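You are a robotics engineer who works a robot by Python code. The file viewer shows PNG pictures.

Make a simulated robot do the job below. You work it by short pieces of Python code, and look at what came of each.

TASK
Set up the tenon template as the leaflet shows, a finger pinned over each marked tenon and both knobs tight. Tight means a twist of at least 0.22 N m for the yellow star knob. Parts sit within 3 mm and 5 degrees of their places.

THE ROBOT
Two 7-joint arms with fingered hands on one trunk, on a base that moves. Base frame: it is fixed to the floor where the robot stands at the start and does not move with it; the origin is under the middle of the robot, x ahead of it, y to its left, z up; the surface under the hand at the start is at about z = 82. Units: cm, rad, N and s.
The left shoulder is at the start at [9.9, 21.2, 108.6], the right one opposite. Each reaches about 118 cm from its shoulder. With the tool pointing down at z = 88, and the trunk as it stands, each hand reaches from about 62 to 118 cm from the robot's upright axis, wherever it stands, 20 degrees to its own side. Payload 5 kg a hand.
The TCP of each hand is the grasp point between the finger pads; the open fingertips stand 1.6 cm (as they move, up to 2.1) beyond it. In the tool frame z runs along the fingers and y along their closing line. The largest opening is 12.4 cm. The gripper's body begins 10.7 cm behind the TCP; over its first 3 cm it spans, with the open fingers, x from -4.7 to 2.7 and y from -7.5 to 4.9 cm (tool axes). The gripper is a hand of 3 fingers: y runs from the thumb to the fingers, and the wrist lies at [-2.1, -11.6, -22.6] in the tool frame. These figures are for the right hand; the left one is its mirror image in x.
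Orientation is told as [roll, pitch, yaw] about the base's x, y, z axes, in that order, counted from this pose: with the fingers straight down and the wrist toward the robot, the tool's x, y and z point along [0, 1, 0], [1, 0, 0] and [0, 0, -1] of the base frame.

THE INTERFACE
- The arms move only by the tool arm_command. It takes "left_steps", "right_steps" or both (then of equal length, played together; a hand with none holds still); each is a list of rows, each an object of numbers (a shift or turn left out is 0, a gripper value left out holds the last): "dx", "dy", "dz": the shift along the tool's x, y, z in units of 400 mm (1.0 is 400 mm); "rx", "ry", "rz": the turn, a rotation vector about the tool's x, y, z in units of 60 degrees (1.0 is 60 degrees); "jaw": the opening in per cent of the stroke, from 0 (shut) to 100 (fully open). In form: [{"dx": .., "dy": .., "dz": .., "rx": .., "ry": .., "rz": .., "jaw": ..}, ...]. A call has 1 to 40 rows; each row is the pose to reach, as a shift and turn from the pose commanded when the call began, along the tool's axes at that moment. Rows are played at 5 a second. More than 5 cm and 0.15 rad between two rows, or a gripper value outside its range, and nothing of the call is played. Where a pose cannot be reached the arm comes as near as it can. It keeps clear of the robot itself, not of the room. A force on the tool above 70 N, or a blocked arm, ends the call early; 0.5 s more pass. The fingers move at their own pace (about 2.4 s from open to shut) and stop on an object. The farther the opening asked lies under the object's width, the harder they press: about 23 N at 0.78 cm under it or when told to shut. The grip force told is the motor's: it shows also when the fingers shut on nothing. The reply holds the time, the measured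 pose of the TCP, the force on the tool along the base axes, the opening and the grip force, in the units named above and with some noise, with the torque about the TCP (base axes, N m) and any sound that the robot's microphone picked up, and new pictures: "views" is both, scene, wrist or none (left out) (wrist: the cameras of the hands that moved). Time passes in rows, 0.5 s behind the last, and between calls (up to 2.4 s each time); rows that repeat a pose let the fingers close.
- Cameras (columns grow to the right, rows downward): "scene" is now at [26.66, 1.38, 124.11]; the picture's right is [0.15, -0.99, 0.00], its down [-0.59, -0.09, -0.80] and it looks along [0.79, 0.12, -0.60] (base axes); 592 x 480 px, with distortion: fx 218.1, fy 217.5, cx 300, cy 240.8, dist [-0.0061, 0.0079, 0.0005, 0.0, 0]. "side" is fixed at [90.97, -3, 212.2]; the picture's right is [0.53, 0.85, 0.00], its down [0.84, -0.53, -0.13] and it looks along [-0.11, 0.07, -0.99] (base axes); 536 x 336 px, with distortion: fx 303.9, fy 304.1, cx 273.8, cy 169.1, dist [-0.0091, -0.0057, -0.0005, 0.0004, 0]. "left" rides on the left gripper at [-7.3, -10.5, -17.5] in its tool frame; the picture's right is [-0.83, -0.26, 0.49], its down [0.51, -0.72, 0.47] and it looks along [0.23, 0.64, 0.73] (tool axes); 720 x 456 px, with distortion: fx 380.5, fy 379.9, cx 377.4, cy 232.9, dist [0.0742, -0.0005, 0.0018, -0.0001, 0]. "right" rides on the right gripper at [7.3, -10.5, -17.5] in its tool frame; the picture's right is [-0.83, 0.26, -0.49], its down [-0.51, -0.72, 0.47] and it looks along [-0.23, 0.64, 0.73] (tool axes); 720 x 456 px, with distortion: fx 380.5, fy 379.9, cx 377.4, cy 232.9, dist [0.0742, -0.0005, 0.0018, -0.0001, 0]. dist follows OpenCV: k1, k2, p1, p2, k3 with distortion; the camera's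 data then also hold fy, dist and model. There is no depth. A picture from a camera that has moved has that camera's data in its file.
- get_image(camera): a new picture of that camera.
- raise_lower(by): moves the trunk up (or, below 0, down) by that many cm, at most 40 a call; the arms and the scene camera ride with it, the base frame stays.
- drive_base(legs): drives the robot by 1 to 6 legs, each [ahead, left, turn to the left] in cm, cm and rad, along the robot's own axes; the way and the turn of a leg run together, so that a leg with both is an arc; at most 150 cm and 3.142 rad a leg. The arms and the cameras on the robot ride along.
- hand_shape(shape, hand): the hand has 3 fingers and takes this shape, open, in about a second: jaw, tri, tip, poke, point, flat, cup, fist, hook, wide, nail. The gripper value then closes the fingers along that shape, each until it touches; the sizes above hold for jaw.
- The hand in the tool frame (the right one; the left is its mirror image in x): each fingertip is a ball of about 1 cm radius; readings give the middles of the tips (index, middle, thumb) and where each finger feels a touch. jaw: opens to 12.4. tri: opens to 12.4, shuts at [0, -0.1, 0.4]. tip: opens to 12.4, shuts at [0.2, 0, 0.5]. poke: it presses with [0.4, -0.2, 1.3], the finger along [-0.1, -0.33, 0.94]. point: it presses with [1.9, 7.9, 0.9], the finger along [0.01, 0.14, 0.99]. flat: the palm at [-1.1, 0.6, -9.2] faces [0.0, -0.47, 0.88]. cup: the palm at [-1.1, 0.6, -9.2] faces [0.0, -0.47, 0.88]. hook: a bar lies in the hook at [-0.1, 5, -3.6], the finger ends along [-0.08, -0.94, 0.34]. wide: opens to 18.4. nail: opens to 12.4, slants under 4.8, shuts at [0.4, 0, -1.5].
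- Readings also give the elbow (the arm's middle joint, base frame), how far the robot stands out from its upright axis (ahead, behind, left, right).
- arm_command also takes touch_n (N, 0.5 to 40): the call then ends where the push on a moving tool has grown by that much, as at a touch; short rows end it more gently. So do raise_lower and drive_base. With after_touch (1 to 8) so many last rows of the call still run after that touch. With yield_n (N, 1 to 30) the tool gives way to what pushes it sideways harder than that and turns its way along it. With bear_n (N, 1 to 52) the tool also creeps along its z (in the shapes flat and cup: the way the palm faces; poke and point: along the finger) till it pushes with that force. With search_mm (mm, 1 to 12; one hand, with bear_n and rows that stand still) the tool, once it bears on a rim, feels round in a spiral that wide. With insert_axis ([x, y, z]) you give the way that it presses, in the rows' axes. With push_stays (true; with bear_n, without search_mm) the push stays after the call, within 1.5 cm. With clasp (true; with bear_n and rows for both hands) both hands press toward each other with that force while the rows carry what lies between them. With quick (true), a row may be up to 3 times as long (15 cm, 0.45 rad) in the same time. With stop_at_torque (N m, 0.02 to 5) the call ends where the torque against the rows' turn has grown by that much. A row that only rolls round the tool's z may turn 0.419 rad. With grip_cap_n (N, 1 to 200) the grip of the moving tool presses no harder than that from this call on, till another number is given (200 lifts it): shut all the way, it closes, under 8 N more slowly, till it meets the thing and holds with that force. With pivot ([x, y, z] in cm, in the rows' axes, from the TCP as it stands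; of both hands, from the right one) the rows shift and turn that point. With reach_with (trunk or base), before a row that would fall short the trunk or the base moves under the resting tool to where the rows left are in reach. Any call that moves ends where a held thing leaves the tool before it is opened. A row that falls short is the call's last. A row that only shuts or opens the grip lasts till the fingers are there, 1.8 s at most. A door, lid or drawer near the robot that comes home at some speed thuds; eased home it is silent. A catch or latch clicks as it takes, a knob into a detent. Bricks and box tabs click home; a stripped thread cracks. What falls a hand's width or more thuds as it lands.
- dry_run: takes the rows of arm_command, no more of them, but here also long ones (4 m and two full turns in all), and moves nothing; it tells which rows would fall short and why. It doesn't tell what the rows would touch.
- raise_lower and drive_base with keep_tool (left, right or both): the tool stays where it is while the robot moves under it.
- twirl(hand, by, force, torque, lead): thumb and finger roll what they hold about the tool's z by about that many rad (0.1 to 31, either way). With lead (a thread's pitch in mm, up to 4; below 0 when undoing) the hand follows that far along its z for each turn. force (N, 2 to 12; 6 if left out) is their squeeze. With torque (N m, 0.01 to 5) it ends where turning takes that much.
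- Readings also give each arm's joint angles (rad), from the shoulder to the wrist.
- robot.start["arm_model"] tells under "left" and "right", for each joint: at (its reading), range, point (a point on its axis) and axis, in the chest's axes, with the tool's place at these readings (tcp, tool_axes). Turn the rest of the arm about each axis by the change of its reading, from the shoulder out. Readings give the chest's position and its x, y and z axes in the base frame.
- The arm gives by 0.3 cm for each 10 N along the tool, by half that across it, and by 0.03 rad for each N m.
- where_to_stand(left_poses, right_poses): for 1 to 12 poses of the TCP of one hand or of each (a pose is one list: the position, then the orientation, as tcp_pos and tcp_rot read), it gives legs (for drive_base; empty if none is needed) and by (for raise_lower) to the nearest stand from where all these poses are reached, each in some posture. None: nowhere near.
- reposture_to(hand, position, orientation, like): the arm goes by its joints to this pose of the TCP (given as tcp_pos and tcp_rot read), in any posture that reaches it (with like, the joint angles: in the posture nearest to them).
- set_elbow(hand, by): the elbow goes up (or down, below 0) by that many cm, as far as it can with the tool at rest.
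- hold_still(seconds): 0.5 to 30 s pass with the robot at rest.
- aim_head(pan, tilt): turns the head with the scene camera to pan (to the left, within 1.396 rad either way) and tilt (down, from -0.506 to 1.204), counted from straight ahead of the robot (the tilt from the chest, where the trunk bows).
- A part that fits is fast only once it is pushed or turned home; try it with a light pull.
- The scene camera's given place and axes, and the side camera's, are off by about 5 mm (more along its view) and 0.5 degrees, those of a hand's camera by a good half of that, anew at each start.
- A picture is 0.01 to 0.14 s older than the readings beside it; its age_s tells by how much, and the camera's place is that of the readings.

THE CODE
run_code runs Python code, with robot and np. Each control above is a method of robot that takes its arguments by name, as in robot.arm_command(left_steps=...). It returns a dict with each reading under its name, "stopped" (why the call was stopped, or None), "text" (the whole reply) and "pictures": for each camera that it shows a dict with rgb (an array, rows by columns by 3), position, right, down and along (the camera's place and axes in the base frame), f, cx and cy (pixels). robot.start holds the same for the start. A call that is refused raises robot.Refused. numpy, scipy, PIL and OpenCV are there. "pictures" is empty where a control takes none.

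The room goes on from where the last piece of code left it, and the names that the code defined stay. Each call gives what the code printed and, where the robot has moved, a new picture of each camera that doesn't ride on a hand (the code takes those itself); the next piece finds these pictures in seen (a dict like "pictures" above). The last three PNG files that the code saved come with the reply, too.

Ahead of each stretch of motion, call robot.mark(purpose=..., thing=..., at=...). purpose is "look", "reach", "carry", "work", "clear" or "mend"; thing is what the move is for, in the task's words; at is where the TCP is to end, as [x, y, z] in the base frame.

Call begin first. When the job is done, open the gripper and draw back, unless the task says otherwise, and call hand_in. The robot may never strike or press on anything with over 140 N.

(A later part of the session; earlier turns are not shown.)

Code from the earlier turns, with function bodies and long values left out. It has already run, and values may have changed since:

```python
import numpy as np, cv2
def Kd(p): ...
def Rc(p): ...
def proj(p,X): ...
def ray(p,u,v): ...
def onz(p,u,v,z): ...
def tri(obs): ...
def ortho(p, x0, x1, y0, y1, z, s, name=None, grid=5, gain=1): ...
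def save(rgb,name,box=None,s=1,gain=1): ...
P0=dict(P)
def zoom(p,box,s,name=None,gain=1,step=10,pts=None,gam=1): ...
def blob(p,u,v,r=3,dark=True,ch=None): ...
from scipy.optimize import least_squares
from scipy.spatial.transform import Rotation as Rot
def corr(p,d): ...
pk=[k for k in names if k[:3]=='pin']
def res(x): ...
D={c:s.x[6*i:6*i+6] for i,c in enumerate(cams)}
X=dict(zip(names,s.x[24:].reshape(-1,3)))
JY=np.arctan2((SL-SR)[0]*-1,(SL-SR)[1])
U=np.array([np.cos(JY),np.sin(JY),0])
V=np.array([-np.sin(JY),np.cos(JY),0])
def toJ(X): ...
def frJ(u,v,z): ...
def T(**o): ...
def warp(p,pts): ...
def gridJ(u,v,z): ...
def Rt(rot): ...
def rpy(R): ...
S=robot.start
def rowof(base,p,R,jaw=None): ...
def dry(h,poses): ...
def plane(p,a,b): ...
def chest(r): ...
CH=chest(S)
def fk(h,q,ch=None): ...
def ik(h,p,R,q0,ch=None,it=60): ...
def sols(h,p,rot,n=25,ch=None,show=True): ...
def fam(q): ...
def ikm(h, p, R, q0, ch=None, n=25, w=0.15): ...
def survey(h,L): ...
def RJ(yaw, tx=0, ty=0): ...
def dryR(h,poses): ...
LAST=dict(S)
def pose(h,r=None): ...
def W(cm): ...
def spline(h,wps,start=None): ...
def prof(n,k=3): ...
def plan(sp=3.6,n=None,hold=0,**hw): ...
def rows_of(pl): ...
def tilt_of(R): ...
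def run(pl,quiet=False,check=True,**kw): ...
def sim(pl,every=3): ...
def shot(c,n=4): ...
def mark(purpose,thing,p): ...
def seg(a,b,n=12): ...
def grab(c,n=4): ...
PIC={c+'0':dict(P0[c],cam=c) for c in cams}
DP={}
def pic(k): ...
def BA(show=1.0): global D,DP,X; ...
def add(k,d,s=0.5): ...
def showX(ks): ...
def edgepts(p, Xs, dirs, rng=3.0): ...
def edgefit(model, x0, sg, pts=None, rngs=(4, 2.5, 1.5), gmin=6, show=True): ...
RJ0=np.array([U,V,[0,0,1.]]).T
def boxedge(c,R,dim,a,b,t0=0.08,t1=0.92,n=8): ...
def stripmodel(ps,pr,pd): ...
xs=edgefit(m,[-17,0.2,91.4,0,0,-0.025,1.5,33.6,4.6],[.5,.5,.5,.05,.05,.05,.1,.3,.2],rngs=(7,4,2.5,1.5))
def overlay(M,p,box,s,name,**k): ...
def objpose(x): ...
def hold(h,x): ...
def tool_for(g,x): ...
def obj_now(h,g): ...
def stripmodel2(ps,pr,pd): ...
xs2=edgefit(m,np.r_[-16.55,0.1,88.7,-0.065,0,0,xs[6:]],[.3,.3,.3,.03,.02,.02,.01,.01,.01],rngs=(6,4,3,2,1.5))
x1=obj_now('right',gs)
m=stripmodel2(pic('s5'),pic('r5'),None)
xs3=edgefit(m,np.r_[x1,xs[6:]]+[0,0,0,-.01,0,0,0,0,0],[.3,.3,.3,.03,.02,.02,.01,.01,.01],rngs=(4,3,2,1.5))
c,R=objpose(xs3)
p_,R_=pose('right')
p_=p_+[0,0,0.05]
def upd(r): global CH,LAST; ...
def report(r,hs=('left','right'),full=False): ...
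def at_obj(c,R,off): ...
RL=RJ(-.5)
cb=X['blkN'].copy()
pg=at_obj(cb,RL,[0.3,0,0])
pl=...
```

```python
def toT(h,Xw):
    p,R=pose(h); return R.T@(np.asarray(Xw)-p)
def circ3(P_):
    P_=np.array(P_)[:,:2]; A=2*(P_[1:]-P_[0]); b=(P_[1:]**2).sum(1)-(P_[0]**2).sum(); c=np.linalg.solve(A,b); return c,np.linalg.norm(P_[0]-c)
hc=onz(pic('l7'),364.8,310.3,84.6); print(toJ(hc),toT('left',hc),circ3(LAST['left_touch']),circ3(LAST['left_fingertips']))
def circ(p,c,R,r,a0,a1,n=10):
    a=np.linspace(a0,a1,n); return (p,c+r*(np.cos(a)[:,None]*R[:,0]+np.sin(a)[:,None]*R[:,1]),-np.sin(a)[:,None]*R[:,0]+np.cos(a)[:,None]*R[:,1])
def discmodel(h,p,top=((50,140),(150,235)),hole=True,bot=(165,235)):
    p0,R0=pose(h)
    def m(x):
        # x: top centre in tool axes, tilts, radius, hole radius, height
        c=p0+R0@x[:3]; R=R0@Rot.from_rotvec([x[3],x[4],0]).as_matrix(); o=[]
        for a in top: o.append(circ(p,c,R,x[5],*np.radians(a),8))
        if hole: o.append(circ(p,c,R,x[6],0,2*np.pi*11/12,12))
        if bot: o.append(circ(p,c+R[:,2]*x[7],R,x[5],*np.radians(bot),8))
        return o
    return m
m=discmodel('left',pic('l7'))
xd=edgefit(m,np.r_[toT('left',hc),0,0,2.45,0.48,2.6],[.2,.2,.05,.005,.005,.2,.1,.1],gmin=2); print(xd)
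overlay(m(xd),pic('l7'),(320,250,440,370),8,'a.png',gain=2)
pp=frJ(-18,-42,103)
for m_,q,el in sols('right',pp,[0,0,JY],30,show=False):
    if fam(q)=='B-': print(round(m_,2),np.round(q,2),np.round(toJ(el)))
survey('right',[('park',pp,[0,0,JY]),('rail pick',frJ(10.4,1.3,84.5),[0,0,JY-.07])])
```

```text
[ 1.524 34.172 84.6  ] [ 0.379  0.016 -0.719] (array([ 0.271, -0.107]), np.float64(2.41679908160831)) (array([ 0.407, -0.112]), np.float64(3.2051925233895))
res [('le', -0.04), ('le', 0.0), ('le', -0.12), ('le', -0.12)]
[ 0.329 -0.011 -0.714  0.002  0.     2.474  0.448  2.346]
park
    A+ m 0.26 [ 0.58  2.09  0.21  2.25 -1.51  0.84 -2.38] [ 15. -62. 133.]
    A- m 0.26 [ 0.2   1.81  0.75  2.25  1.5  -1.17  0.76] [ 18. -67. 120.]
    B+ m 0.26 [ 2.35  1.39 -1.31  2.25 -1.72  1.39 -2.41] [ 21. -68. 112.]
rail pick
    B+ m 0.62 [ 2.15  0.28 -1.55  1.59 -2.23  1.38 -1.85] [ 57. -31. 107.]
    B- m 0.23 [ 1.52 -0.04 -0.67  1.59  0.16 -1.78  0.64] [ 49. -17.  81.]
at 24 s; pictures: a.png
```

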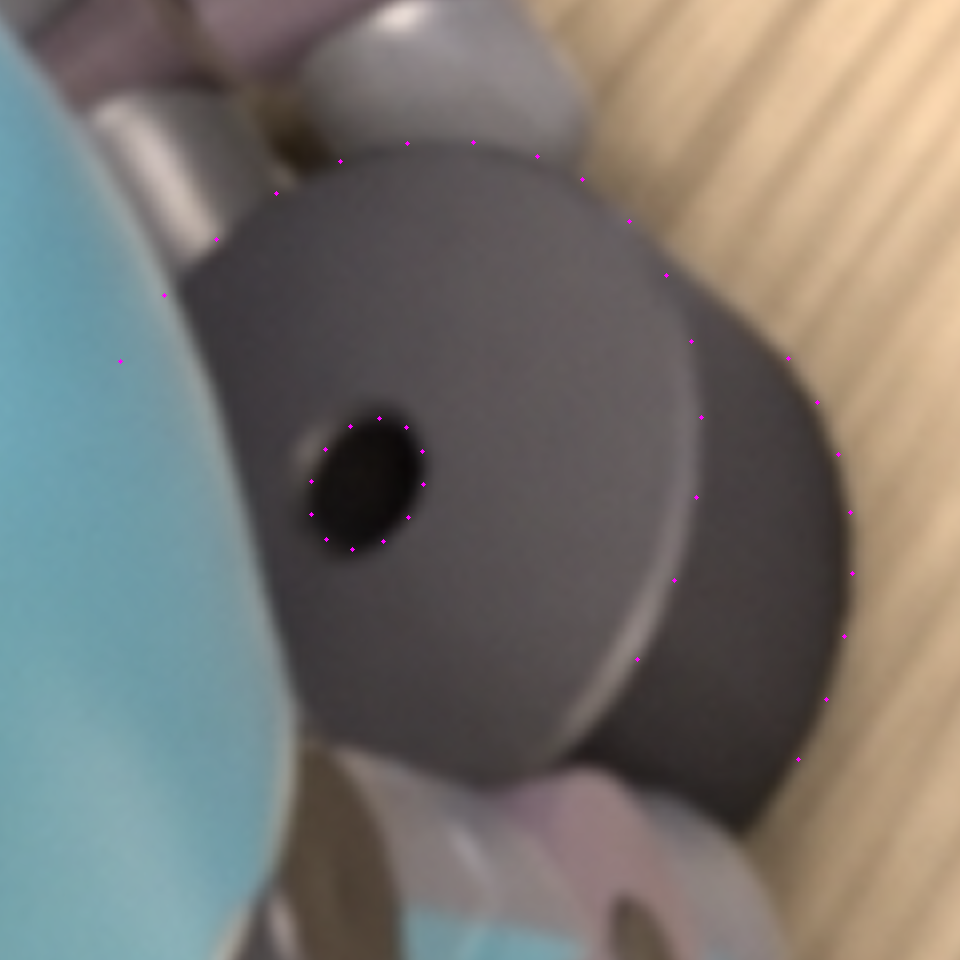

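```python
ql,e=ik('right',pp,RJ(0),[2.35,1.39,-1.31,2.25,1.42,-1.39,0.73]); print(ql,e)
q0=np.array(LAST['right_joint angles'])
for t in np.linspace(0,1,7):
    p,R,pts,ax=fk('right',q0+(ql-q0)*t); print(np.round(toJ(p)),np.round(toJ(pts[3])),np.round(toJ(pts[5])))
mark('clear','backing strip',pp)
r=upd(robot.reposture_to(hand='right',position=[float(x) for x in pp],orientation=[0,0,float(JY)],like=[float(x) for x in ql])); report(r)
```

```text
[ 2.353  1.395 -1.307  2.252  1.426 -1.39   0.734] 3.392942531152711e-05
[-18. -14. 103.] [-43. -58. 130.] [-29. -16. 126.]
[-17. -31. 108.] [-57. -62. 135.] [-30. -27. 129.]
[-21. -45. 110.] [-69. -65. 131.] [-34. -38. 131.]
[-25. -52. 109.] [-76. -68. 123.] [-37. -47. 130.]
[-25. -53. 105.] [-76. -70. 115.] [-37. -51. 127.]
[-21. -48. 103.] [-70. -71. 110.] [-34. -50. 125.]
[-18. -42. 103.] [-62. -71. 112.] [-30. -44. 126.]
left J [ 1.32 33.84 83.86] yaw,tx,ty [-0.504  0.003  0.002] F [-0.2, 0.1, 0.8] T [0.02, 0.02, -0.01] gap 3.98 grip 23.0
   q [1.564, 1.435, -0.93, 1.948, 1.407, -0.97, 0.152] elbJ [-46.  64. 105.] tips [[-0.97, 2.73, 0.5], [1.53, 2.83, 0.41], [0.0, -3.11, 0.28]] touch [[-0.57, 2.19, 0.5], [1.32, 2.12, 0.44], [0.11, -2.48, 0.34]]
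right J [-17.97 -41.81 102.98] yaw,tx,ty [-0.005  0.001 -0.001] F [0.4, -0.1, -0.6] T [-0.01, -0.02, 0.02] gap 5.86 grip 0.1
   q [2.231, 1.386, -1.178, 2.251, 1.412, -1.415, 0.735] elbJ [-62. -70. 110.] tips [[0.86, 3.92, 0.49], [-1.57, 3.94, 0.35], [0.04, -3.95, 0.21]] touch None
t 33.3
at 33 s; pictures: scene, side
```

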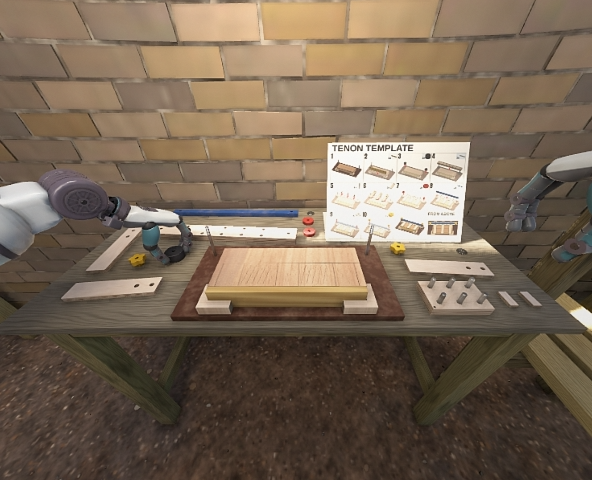

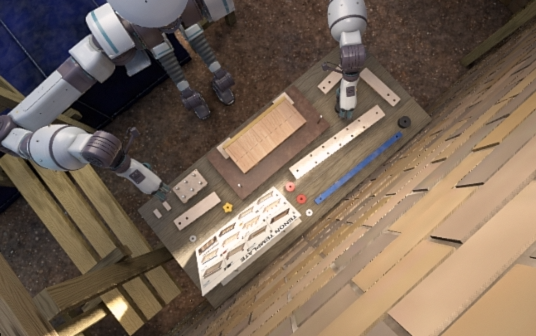

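```python
PIC['r8']=grab('right')
offB=np.array([0.32,-0.05,0])
RL2=RJ(-.25)
st=X['studRt'].copy()
ph=at_obj(st+[0,0,6.2],RL2,offB)
pl=plan(sp=4,left=[(frJ(1.2,33.6,90),RL),(frJ(0.5,27,99),RJ(-.48)),(frJ(0,0,101.5),RJ(-.35)),(ph,RL2)],hold=1)
sim(pl,5)
mark('carry','black spacer',at_obj(st+[0,0,-7.8],RL2,offB))
r=run(pl)
PIC['l9']=grab('left'); PIC['r9']=grab('right'); PIC['s9']=grab('scene')
zoom(PIC['l9'],(0,0,720,456),2,'a.png',step=20,gain=1.2); zoom(PIC['r9'],(0,0,720,456),2,'b.png',step=20,gain=1.2); zoom(PIC['r8'],(0,0,720,456),2,'c.png',step=20,gain=1.2)
```

```text
left 0 [ 1. 34. 84.] e0.000 [ 1.57  1.43 -0.93  1.95  1.41 -0.98  0.15] elb [-46.  64. 105.] wr [ -8.  41. 107.]
left 5 [ 1. 28. 99.] e0.000 [ 1.79  1.31 -0.82  1.99  1.43 -1.32  0.31] elb [-40.  62. 105.] wr [ -9.  35. 121.]
left 10 [  0.   9. 101.] e0.000 [ 1.95  0.94 -0.91  2.06  1.19 -1.58  0.73] elb [-26.  51. 104.] wr [-10.  15. 124.]
left 15 [  0. -10. 101.] e0.000 [ 2.07  0.55 -1.08  1.94  1.01 -1.72  1.04] elb [-16.  35. 105.] wr [-10.  -5. 124.]
left 20 [  0. -22. 100.] e0.000 [ 2.12  0.33 -1.19  1.79  0.94 -1.73  1.17] elb [-13.  25. 107.] wr [-10. -17. 122.]
left 21 [  0. -22. 100.] e0.000 [ 2.12  0.33 -1.19  1.79  0.94 -1.72  1.17] elb [-13.  25. 107.] wr [-10. -17. 122.]
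left J [  0.43 -21.49  99.9 ] yaw,tx,ty [-0.252  0.    -0.002] F [-0.4, 0.2, -0.2] T [0.0, -0.02, -0.01] gap 3.87 grip 23.1
   q [2.08, 0.316, -1.131, 1.785, 0.902, -1.759, 1.133] elbJ [-13.  24. 104.] tips [[-0.97, 2.73, 0.5], [1.53, 2.83, 0.41], [0.02, -3.14, 0.27]] touch [[-0.63, 2.16, 0.48], [1.42, 2.1, 0.35], [0.05, -2.45, 0.39]]
t 37.9
at 38 s; pictures: scene, side, a.png, b.png, c.png
```

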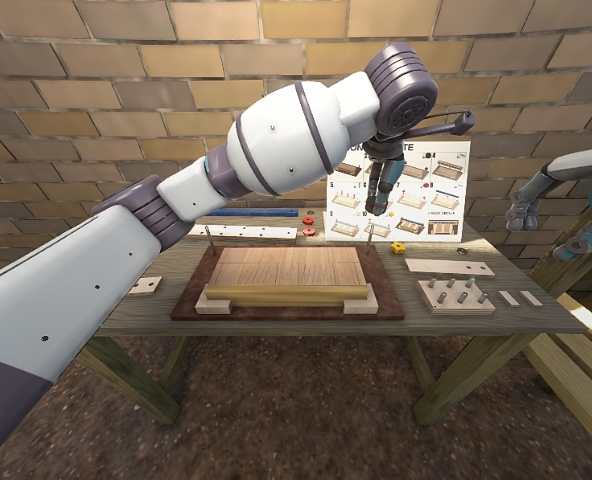

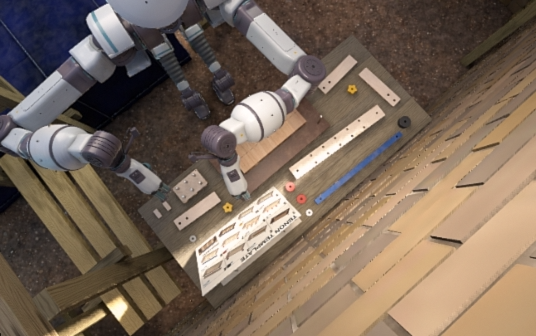

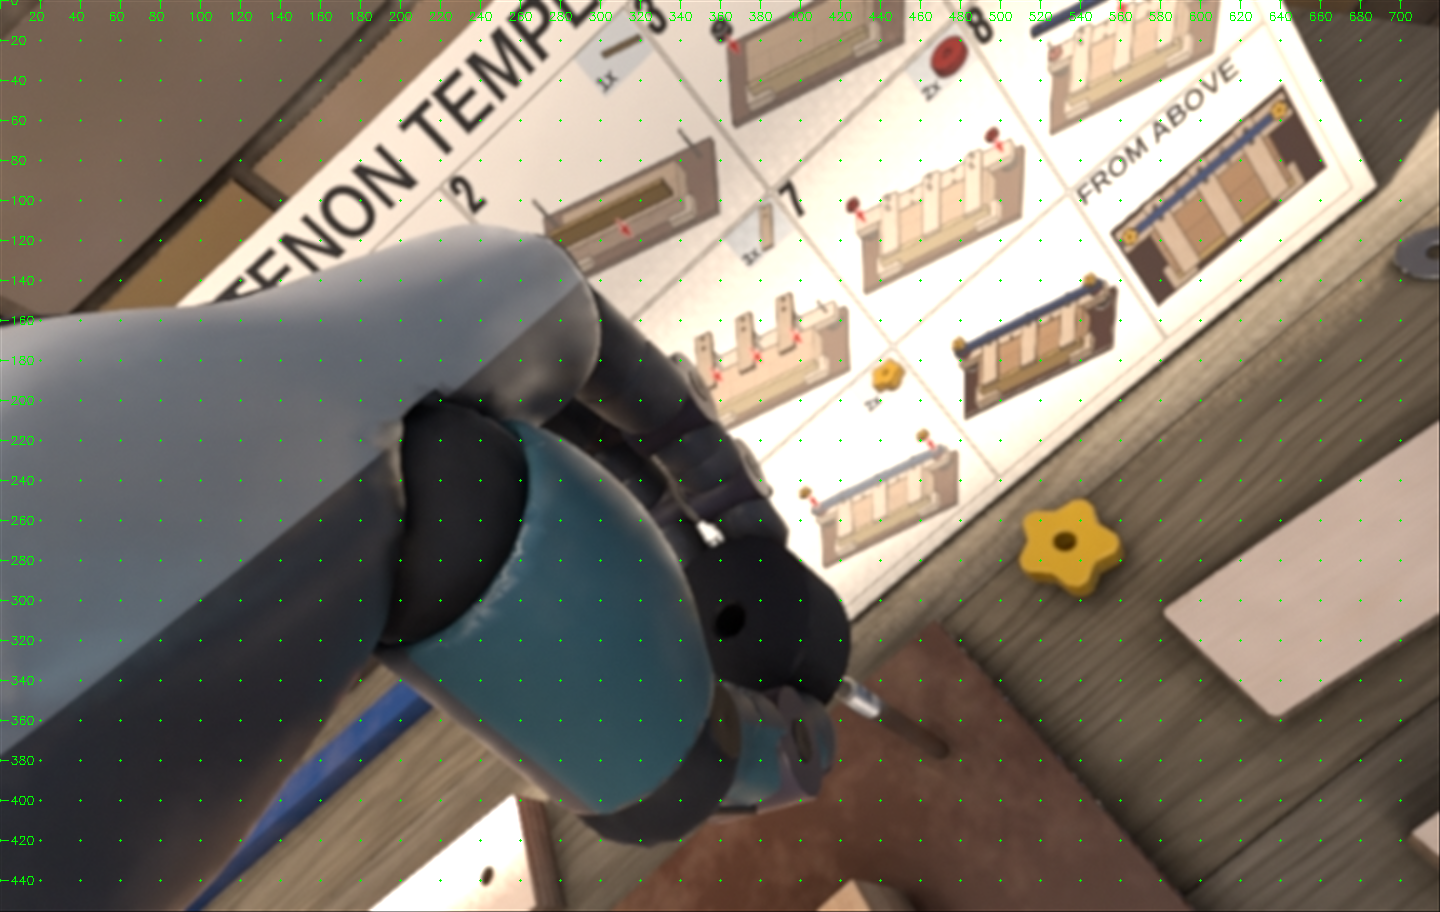

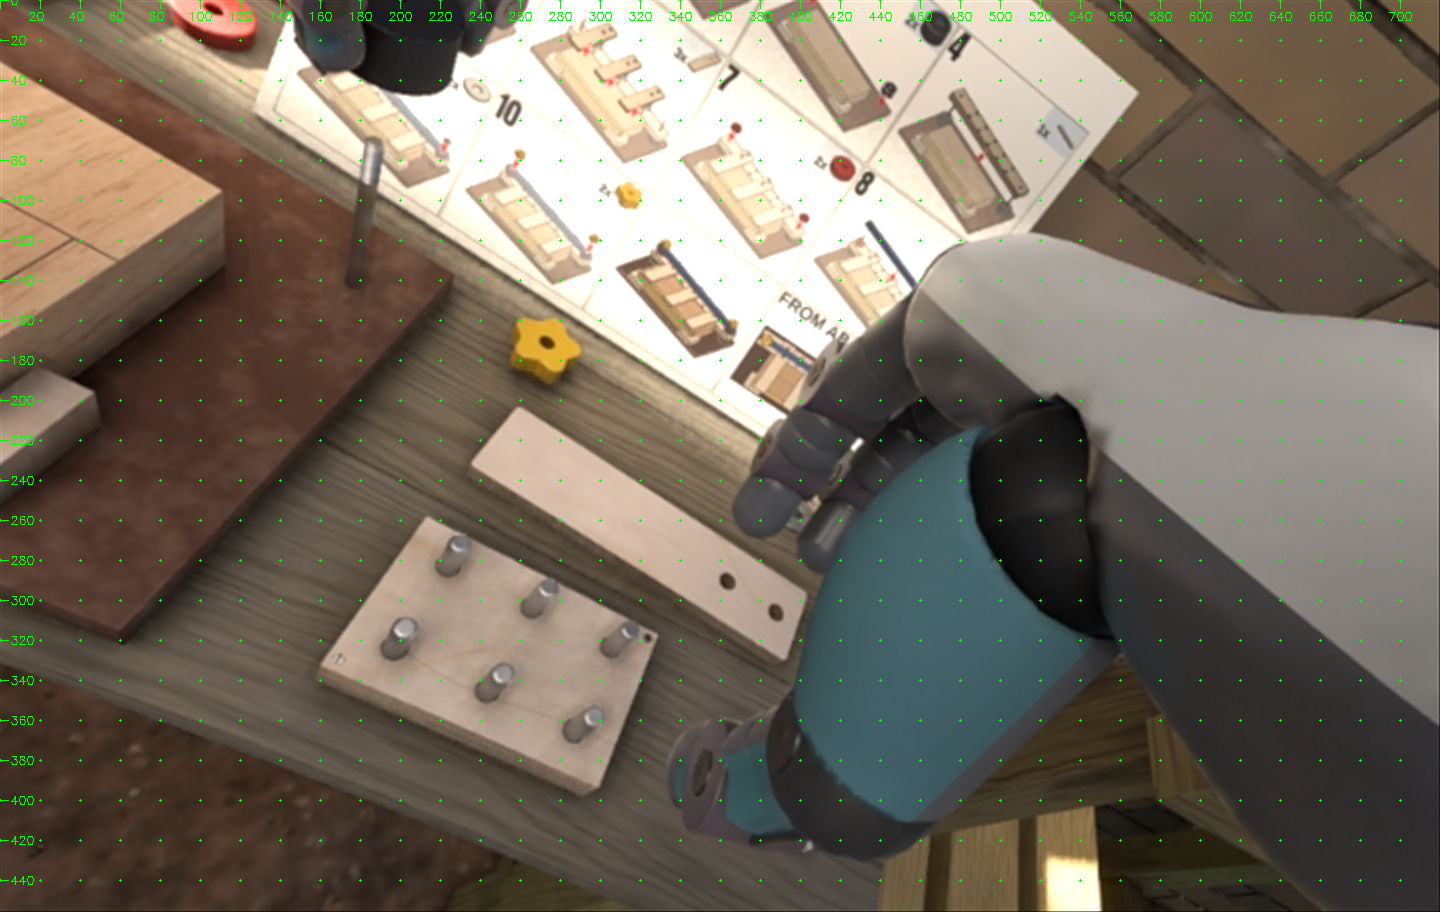

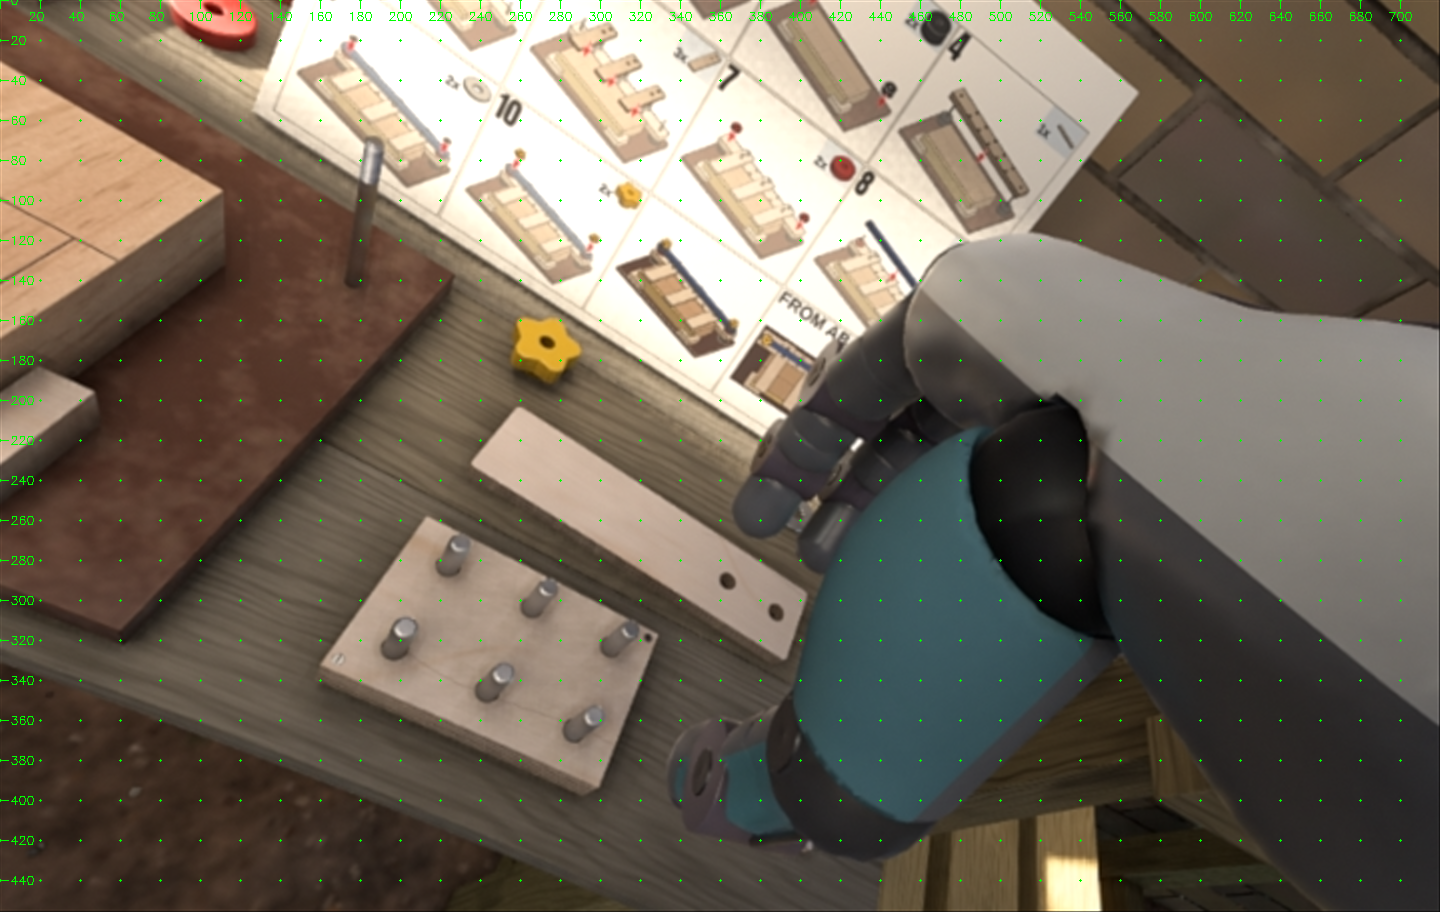

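```python
zoom(PIC['l9'],(390,290,500,400),10,'a.png',gain=1.5)
zoom(PIC['r9'],(140,0,250,160),7,'b.png',gain=1.0)
zoom(PIC['r9'],(150,250,340,400),7,'c.png',gain=1.3)
```

```text
at 38 s; pictures: a.png, b.png, c.png
```

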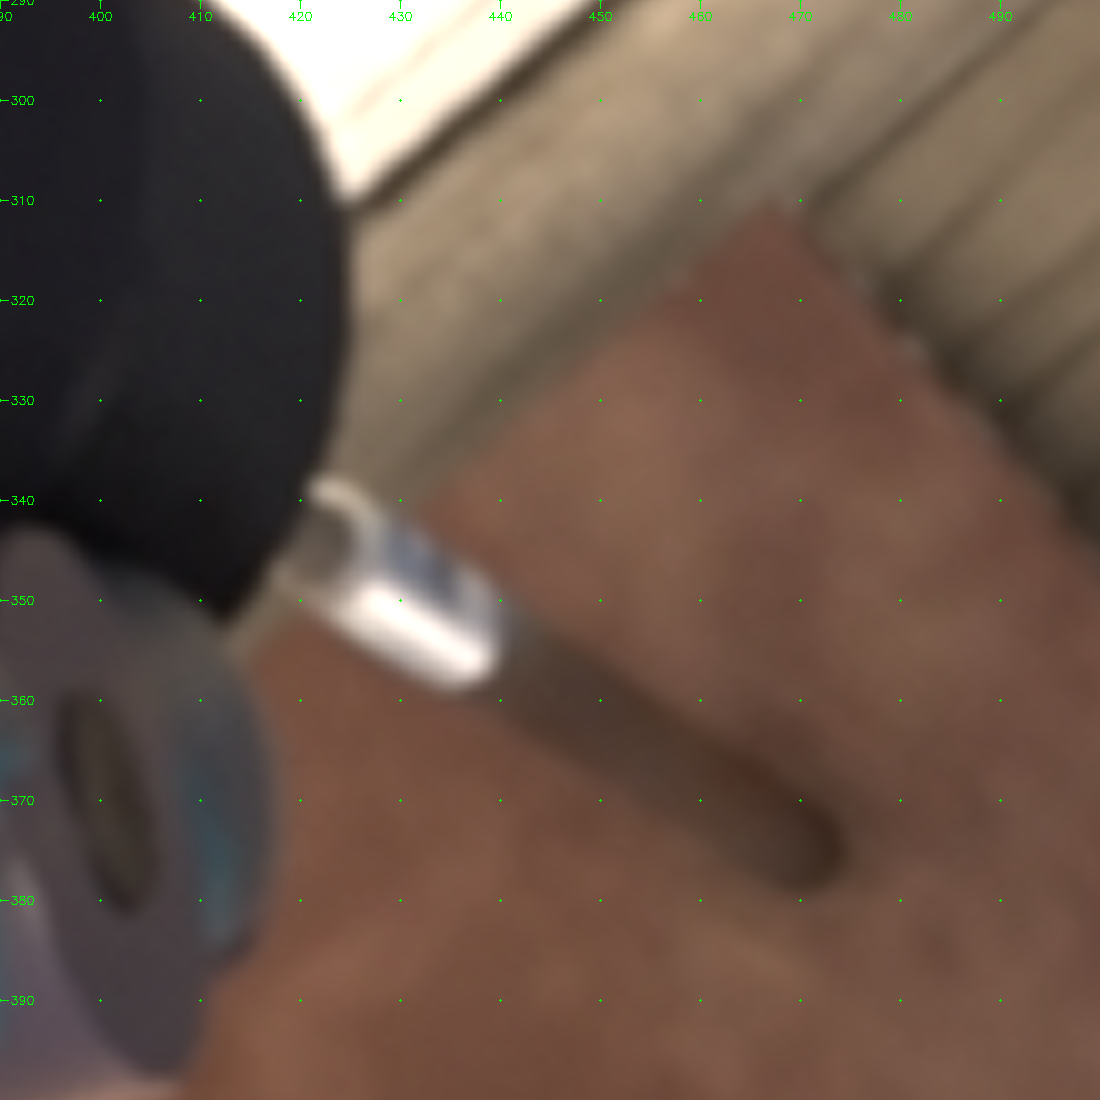

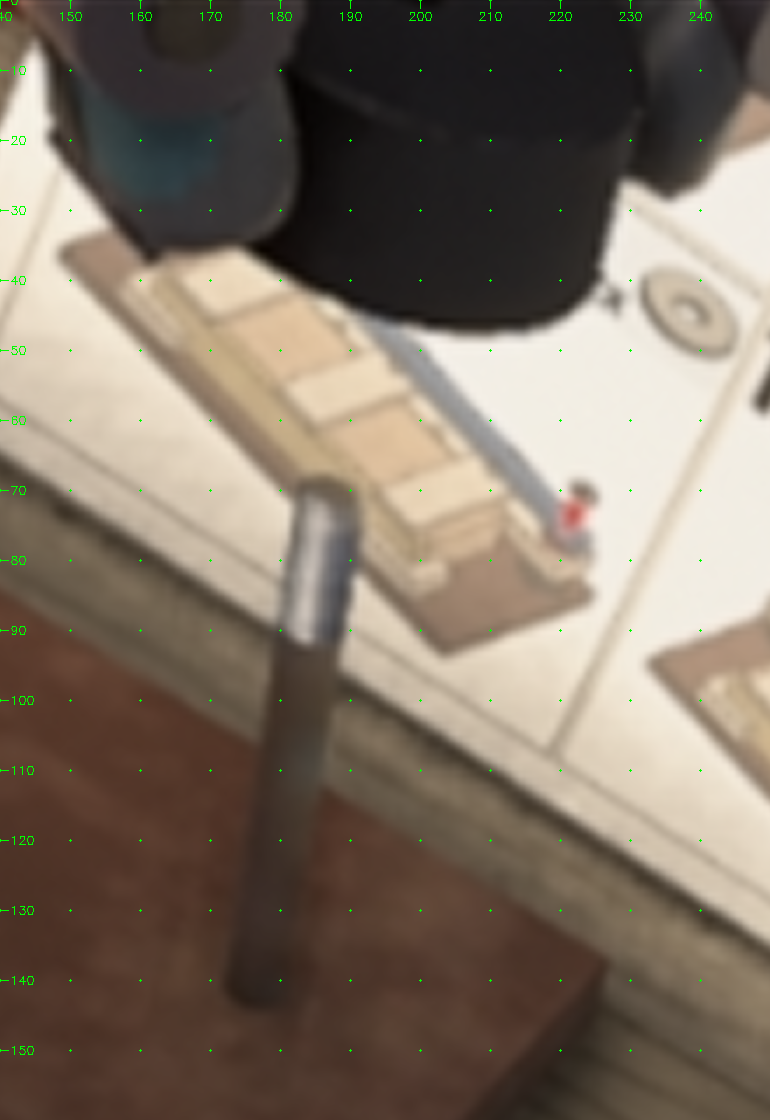

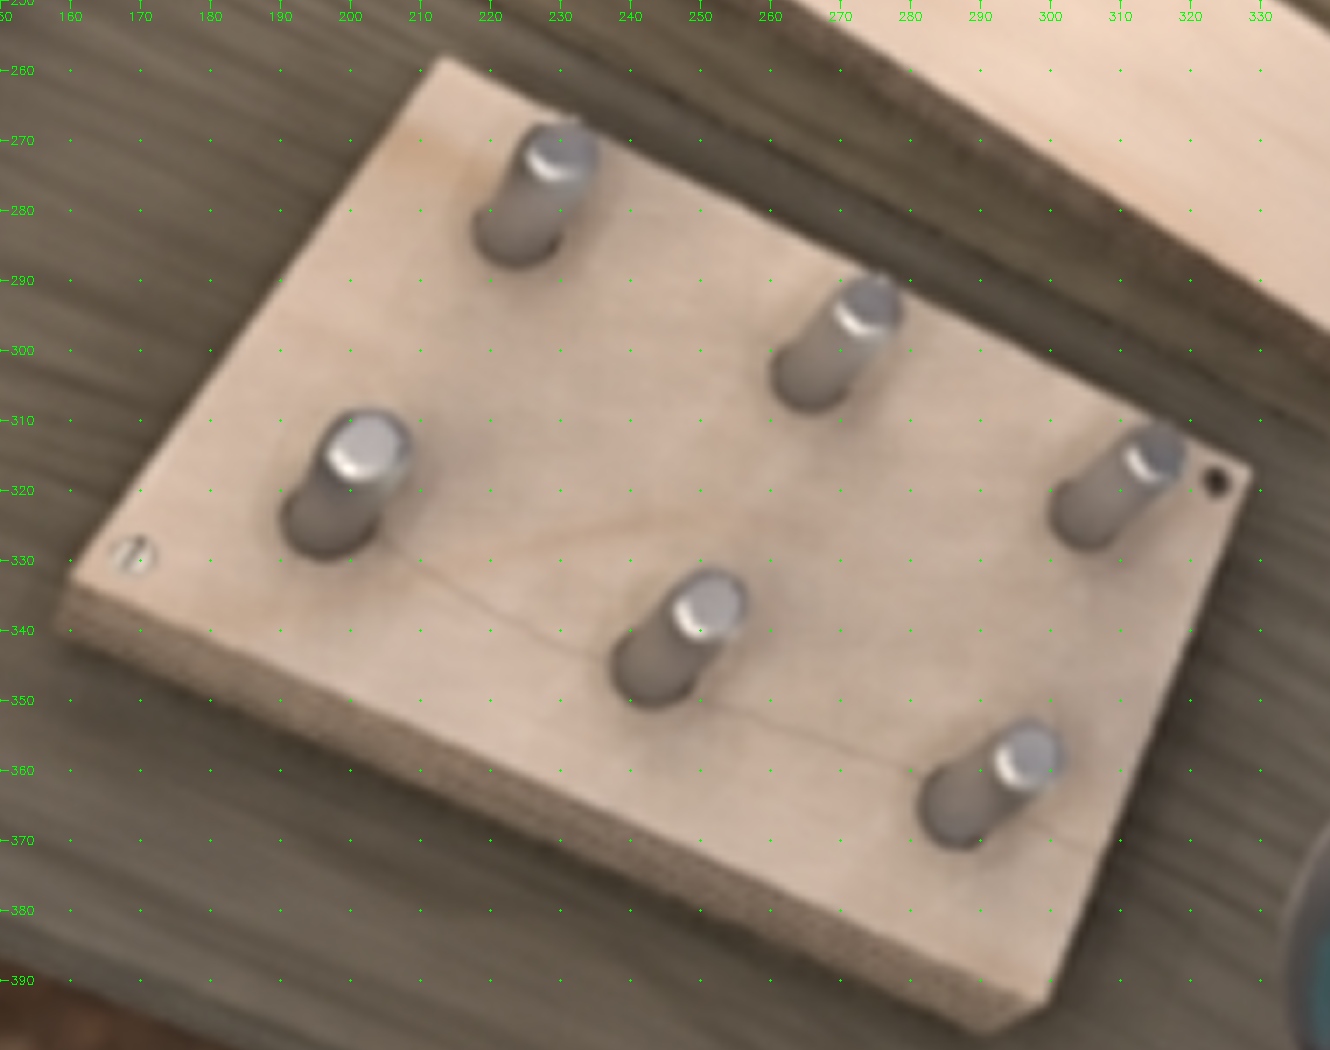

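```python
def refine(k,d,r,ch=None):
    o={}
    for n_,uv in d.items():
        u,v=blob(PIC[k],*uv,r=r,ch=ch); o[n_]=(u,v) if np.hypot(u-uv[0],v-uv[1])<0.8 else uv
    return o
add('r9',{'studRt':(186.7,71.3),'studRb':(176.4,140.5),'wpFR':(111,95),'baseFR':(226.8,137.3),'knobR':(273.6,171.2),'fC2':(363.7,290.3),'fC1':(387.8,306),'redN':(106.5,4.5),'blockFL':(213.3,257.8),'fCa':(258.7,203),'fCb':(235,232.3),'leafL':(126.5,57),
 'pinF1':(230,272),'pinF2':(274.3,293.2),'pinF3':(315,314.7),'pinN1':(202.5,313.7),'pinN2':(251.8,336),'pinN3':(297.3,357.8)},0.6)
add('l9',{'studRt':(422,344),'studRb':(469.7,374),'baseFR':(467.3,309.8),'knobR':(532.4,270.5),'railR':(243.7,438),'fCa':(581.5,306),'fCb':(637.8,359),'wpFR':(426,440),'leafR':(688.5,93.3)},0.6)
BA()
showX(['studLt','studRt','wpFL','wpFR','stopRi','blkN','blkF','railL','railR','knobR','fC1','fC2']+pk)
m=discmodel('left',pic('l9'),top=((70,140),))
xd=edgefit(m,xd,[.2,.2,.03,.005,.005,.02,.02,.05],gmin=2); print(xd)
p_,R_=pose('left'); print('hole',toJ(p_+R_@xd[:3]))
pr_=pic('r9')
def m2(x):
    c=frJ(*x[:3]); return [circ(pr_,c,RJ0,2.48,*np.radians([185,285]),10)]+[(pr_,c+2.48*(np.cos(a)*U+np.sin(a)*V)+np.array([[0,0,z] for z in(.5,1,1.5)]),np.tile([0,0,1.],(3,1))) for a in [np.radians(290)]]
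xb=edgefit(m2,toJ(p_+R_@(xd[:3]+[0,0,2.5])),[.2,.2,.1]); print(xb)
overlay(m2(xb),pr_,(140,0,250,100),8,'a.png',gain=1.0)
```

```text
scene [ 0.307 -0.199  0.207] [-2.4 -3.9 11.2]
side [ 0.127  0.073 -0.55 ] [ 0.7  0.3 -0.3]
left [-0.185  0.215  0.372] [-1.4 -3.2  3.7]
right [-0.013  0.056 -0.13 ] [1.8 0.7 4.8]
l9 rms 0.24 [-0.01 -0.   -0.  ] [-0.  -0.4  0.2] []
left0 rms 0.13 [-0.01  0.    0.01] [ 0.1 -0.4  0.2] []
left1 rms 0.25 [ 0.01  0.   -0.01] [-0.2  0.6 -0.3] []
r3 rms 0.18 [ 0.01 -0.01  0.01] [ 0.6  0.5 -0.4] []
r9 rms 0.25 [ 0.    0.03 -0.02] [-1.  -0.1  0.3] []
right0 rms 0.28 [-0.01 -0.    0.01] [ 0.2 -0.1  0.3] []
right1 rms 0.17 [-0. -0.  0.] [ 0.1 -0.1  0. ] []
s3 rms 0.11 [ 0.  0. -0.] [-0.1  0.1  0.1] []
scene0 rms 0.20 [ 0. -0.  0.] [ 0.  -0.1  0.1] []
side0 rms 0.20 [ 0.  0. -0.] [ 0.  0. -0.] []
studLt [ 0.27 21.83 93.52]
studRt [  0.33 -21.16  93.51]
wpFL [-2.75 17.3  88.82]
wpFR [ -2.75 -16.65  88.83]
stopRi [-17.47 -16.69  86.35]
blkN [ 1.42 34.21 84.62]
blkF [24.46 51.01 84.64]
railL [13.64 44.34 84.4 ]
railR [10.34  1.39 84.4 ]
knobR [  3.21 -31.1   84.52]
fC1 [ -4.88 -50.82  83.22]
fC2 [ -4.58 -47.26  83.22]
pinF1 [-12.08 -33.26  87.01]
pinF2 [-12.02 -37.68  87.01]
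pinF3 [-12.05 -42.06  87.01]
pinN1 [-16.4  -33.25  87.01]
pinN2 [-16.37 -37.65  87.01]
pinN3 [-16.41 -42.07  87.01]
res [('le', 0.05), ('le', -0.02), ('le', -0.08)]
[ 0.466 -0.159 -0.709  0.002  0.003  2.467  0.457  2.301]
hole [  0.396 -21.002 100.608]
res [('ri', 0.04), ('ri', 0.14)]
[  0.437 -21.002  98.122]
at 38 s; pictures: a.png
```

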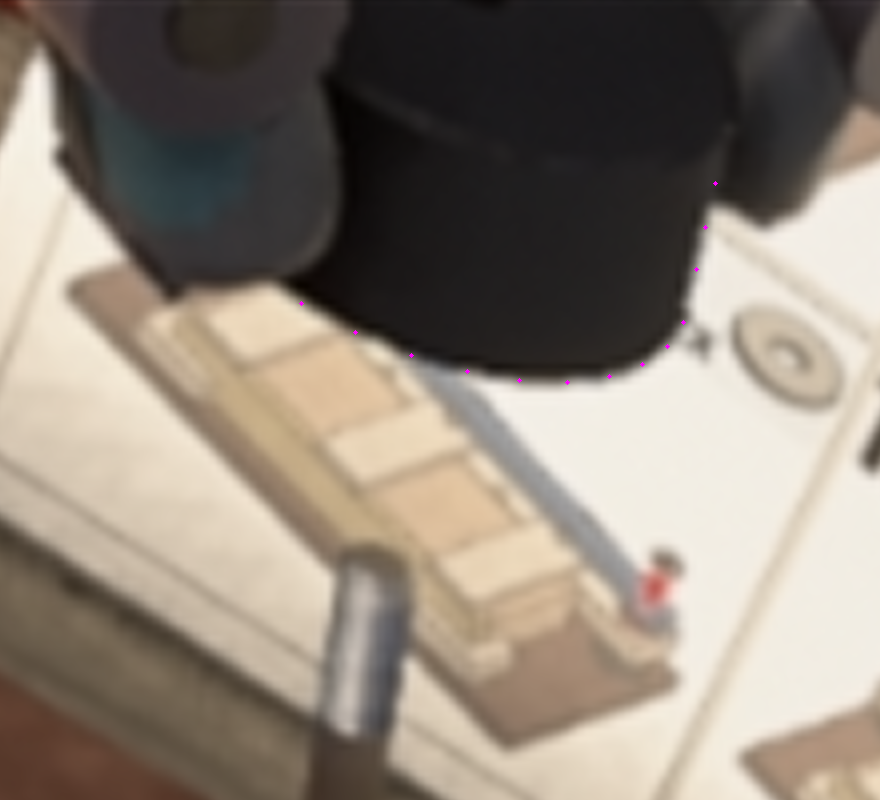

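```python
for i in range(3):
    r=robot.get_image(camera='left'); p=r['pictures']['left']
    print([k for k in r][:40] if i==0 else '',r.get('clock'),r.get('left_tcp_pos'),r.get('left_tcp_rot'),p['position'],p['age_s'])
print(LAST['left_tcp_pos'],LAST['left_tcp_rot'])
p_,R_=pose('left'); print(R_.T@(PIC['l9']['position']-p_),R_.T@Rc(PIC['l9']).T)
print(Rt(S['left_tcp_rot']).T@(P0['left']['position']-S['left_tcp_pos']),Rt(S['left_tcp_rot']).T@Rc(P0['left']).T)
print(Rt(S['right_tcp_rot']).T@(P0['right']['position']-S['right_tcp_pos']),Rt(S['right_tcp_rot']).T@Rc(P0['right']).T)
p_,R_=pose('right'); print(R_.T@(PIC['r9']['position']-p_),R_.T@Rc(PIC['r9']).T)
```

```text
['stopped', 'text', 'taken', 'pictures'] None None None [ 65.32 -16.19 117.31] 0.047
 None None None [ 65.32 -16.19 117.31] 0.047
 None None None [ 65.32 -16.19 117.31] 0.047
[76.48, -10.14, 99.9] [-0.002, 0.0, -0.108]
[ -7.252 -10.443 -17.396] [[-0.831  0.506  0.23 ]
 [-0.263 -0.722  0.639]
 [ 0.49   0.471  0.734]]
[ -7.48 -10.32 -17.69] [[-0.83   0.507  0.232]
 [-0.262 -0.722  0.641]
 [ 0.492  0.471  0.732]]
[  7.43  -10.398 -17.64 ] [[-0.83  -0.507 -0.231]
 [ 0.262 -0.721  0.642]
 [-0.492  0.472  0.731]]
[  7.32  -10.391 -17.597] [[-0.83  -0.507 -0.231]
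 [ 0.261 -0.72   0.642]
 [-0.493  0.473  0.73 ]]
at 38 s; pictures: none, as the robot has not moved
```

```python
rd={'left1':(1.23,33.6,94.99,-0.494,0.002,0.001),'l7':(1.33,33.85,83.88,-0.504,0.003,0.002),'l9':(0.43,-21.49,99.9,-0.252,0,-0.002),
'right1':(4.89,-58.83,93.92,-1.567,0.002,0.099),'r2':(6.33,-59.08,86.53,-1.577,0.002,0.101),'r3':(-17.11,-5.26,93.62,0,-0.001,0.097),'r4':(-16.63,-5.11,91.19,0.047,-0.036,0.098),
'r5':(-16.78,-4.88,90.5,0.046,-0.043,0.145),'r6':(-16.79,-4.88,90.53,0.046,-0.043,0.145),'r8':(-17.97,-41.81,102.98,-0.005,0.001,-0.001),'r9':(-17.97,-41.81,102.98,-0.005,0.001,-0.001)}
Rm={h:Rt(S[h+'_tcp_rot']).T@Rc(P0[h]).T for h in('left','right')}
for k,v in rd.items():
    p=frJ(*v[:3]); R=RJ(*v[3:]); h=PIC[k]['cam']
    print(k,R.T@(PIC[k]['position']-p),np.round(Rot.from_matrix(R.T@Rc(PIC[k]).T@Rm[h].T).as_rotvec()*1000,1))
print(fk('left',LAST['left_joint angles'])[0],LAST['left_tcp_pos'],fk('right',LAST['right_joint angles'])[0],LAST['right_tcp_pos'])
print(robot.get_image(camera='left')['text'],robot.get_image(camera='left')['taken'])
```

```text
left1 [ -7.415 -10.417 -17.607] [1.5 2.7 1.9]
l7 [ -7.395 -10.414 -17.504] [-1.4  0.8  0.6]
l9 [ -7.257 -10.437 -17.396] [ 1.4 -2.5 -0.1]
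right1 [  7.511 -10.75  -17.562] [-0.8 -1.4 -0.2]
r2 [  7.507 -10.669 -17.632] [ 0.4 -2.1 -1.5]
r3 [  7.462 -10.46  -17.54 ] [0.2 2.8 2.3]
r4 [  7.567 -10.309 -17.546] [ 1.   0.2 -0.9]
r5 [  7.364 -10.294 -17.527] [ 0.3  0.3 -4.1]
r6 [  7.357 -10.295 -17.538] [ 0.2  0.3 -4. ]
r8 [  7.321 -10.38  -17.597] [-1.  -0.6 -0.2]
r9 [  7.321 -10.38  -17.597] [-1.2 -0.4 -0.4]
[ 76.404 -10.08   99.775] [76.48, -10.14, 99.9] [ 61.143 -32.983 102.97 ] [61.19, -32.88, 102.98]
taken
at 38 s; pictures: none, as the robot has not moved
```

```python
def auto(k,ns,r=4,maxd=4):
    q=pic(k); o={}
    for n_ in ns:
        uv=proj(q,X[n_])
        if 8<uv[0]<q['rgb'].shape[1]-8 and 8<uv[1]<q['rgb'].shape[0]-8:
            ch=0 if n_[:3] in('red','kno') else (2 if n_[:4]=='blue' else None)
            u,v=blob(q,*uv,r=r,ch=ch)
            if np.hypot(u-uv[0],v-uv[1])<maxd: o[n_]=(u,v)
    return o
for k,man in [('r4',{'stopRi':(499.5,436),'stopRin':(431.7,402.7),'stopRino':(427,430.8),'stopLin':(72.5,222),'stopLino':(43.3,244.5)}),('r6',{'stopRi':(518,436),'stopRin':(447,402.5),'stopRino':(444,431.5),'stopLin':(81,226.3),'stopLino':(53,249.5)})]:
    DP.pop(k,None)
    o=auto(k,['railR','redN','redF','r5n','r5f','r4n','r4f','blueR']); o.update(man)
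    print(k,{n_:np.round(proj(pic(k),X[n_])-uv,1).tolist() for n_,uv in o.items()})
    f=lambda d:np.r_[((proj(corr(PIC[k],D['right']+d),np.array([X[n_] for n_ in o]))-np.array(list(o.values())))/0.5).ravel(),d/[.2,.2,.2,.005,.005,.005]]
    d=least_squares(f,np.zeros(6),loss='soft_l1').x; q=corr(PIC[k],D['right']+d); q0=pic(k)
    tcp=lambda q:q['position']+Rc(q).T@(Rm['right'].T@-np.array([7.44,-10.48,-17.57]))
    print(d,np.round(f(d)[:-6]*.5,1),'tcp by PnP',toJ(tcp(q)),'by picture pose',toJ(tcp(q0)),'raw',toJ(tcp(PIC[k])),'reading',rd[k][:3])
```

```text
r4 {'railR': [1.3, 0.9], 'redN': [1.3, 0.8], 'redF': [1.1, 0.7], 'r5n': [1.1, 0.7], 'r5f': [1.1, 0.8], 'r4n': [0.9, 0.9], 'r4f': [0.8, 0.6], 'blueR': [1.2, 0.6], 'stopRi': [1.9, 2.7], 'stopRin': [4.0, 0.9], 'stopRino': [3.3, 2.5], 'stopLin': [0.4, 0.9], 'stopLino': [-0.8, 1.7]}
[ 0.121 -0.034 -0.178 -0.003  0.001 -0.002] [ 0.1  0.3  0.1  0.2 -0.   0.   0.1  0.1  0.1  0.1  0.   0.1 -0.1 -0.2  0.3 -0.  -1.7  0.1  1.  -1.3  0.2 -0.1  0.1 -0.2 -0.8  0.5] tcp by PnP [-16.689  -5.053  91.425] by picture pose [-16.576  -4.935  91.244] raw [-16.476  -4.96   91.174] reading (-16.63, -5.11, 91.19)
r6 {'railR': [0.0, -0.3], 'redN': [0.2, -0.2], 'redF': [0.1, -0.2], 'r5n': [0.0, -0.5], 'r5f': [-0.0, -0.3], 'r4n': [-0.1, -0.3], 'r4f': [-0.3, -0.6], 'blueR': [0.3, -0.3], 'stopRi': [-0.6, 0.6], 'stopRin': [0.5, -1.8], 'stopRino': [-1.3, -0.5], 'stopLin': [-0.9, -1.1], 'stopLino': [-2.6, -1.2]}
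[-0.088 -0.079 -0.055 -0.001  0.002  0.001] [ 0.1  0.1  0.2  0.1 -0.1  0.1  0.1  0.   0.   0.1  0.   0.1 -0.2 -0.2  0.1 -0.1 -0.1  0.6  1.2 -1.5 -0.5 -0.2  0.5  0.1 -1.   0.1] tcp by PnP [-16.697  -4.797  90.623] by picture pose [-16.678  -4.879  90.568] raw [-16.577  -4.9    90.498] reading (-16.79, -4.88, 90.53)
at 38 s; pictures: none, as the robot has not moved
```

```python
p_,R_=pose('left'); dxy=-0.07*U-0.16*V
tg=p_+dxy
pl=plan(sp=1.5,left=[(tg+[0,0,-2],R_),(tg+[0,0,-6.6],R_)],hold=2)
sim(plan(sp=3,left=[(tg+[0,0,-14],R_)]),3)
r=run(pl,touch_n=4)
PIC['l10']=grab('left'); PIC['r10']=grab('right')
zoom(PIC['l10'],(280,220,520,420),4,'a.png',step=20,gain=1.5); zoom(PIC['r10'],(100,0,300,160),5,'b.png',step=20,gain=1.0)
```

```text
left 0 [  0. -21.  99.] e0.000 [ 2.08  0.32 -1.14  1.78  0.9  -1.75  1.14] elb [-13.  24. 105.] wr [-10. -17. 122.]
left 3 [  0. -22.  94.] e0.000 [ 2.02  0.34 -1.2   1.81  0.85 -1.69  1.17] elb [-14.  25. 102.] wr [-10. -17. 116.]
left 6 [  0. -22.  87.] e0.000 [ 1.96  0.36 -1.26  1.82  0.78 -1.62  1.2 ] elb [-15.  26.  99.] wr [-10. -17. 110.]
left 8 [  0. -22.  86.] e0.000 [ 1.95  0.36 -1.28  1.82  0.77 -1.61  1.21] elb [-15.  26.  98.] wr [-10. -17. 108.]
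left J [  0.18 -21.7   93.16] yaw,tx,ty [-0.245 -0.003 -0.003] F [0.1, 0.1, -1.2] T [0.0, 0.0, -0.01] gap 3.87 grip 22.8
   q [2.004, 0.333, -1.183, 1.82, 0.829, -1.71, 1.171] elbJ [-14.  25. 101.] tips [[-0.77, 2.71, 0.57], [1.53, 2.83, 0.41], [0.02, -3.14, 0.27]] touch [[-0.59, 2.14, 0.53], [1.45, 2.23, 0.41], [0.17, -2.5, 0.39]]
t 41.3
at 41 s; pictures: scene, side, a.png, b.png
```

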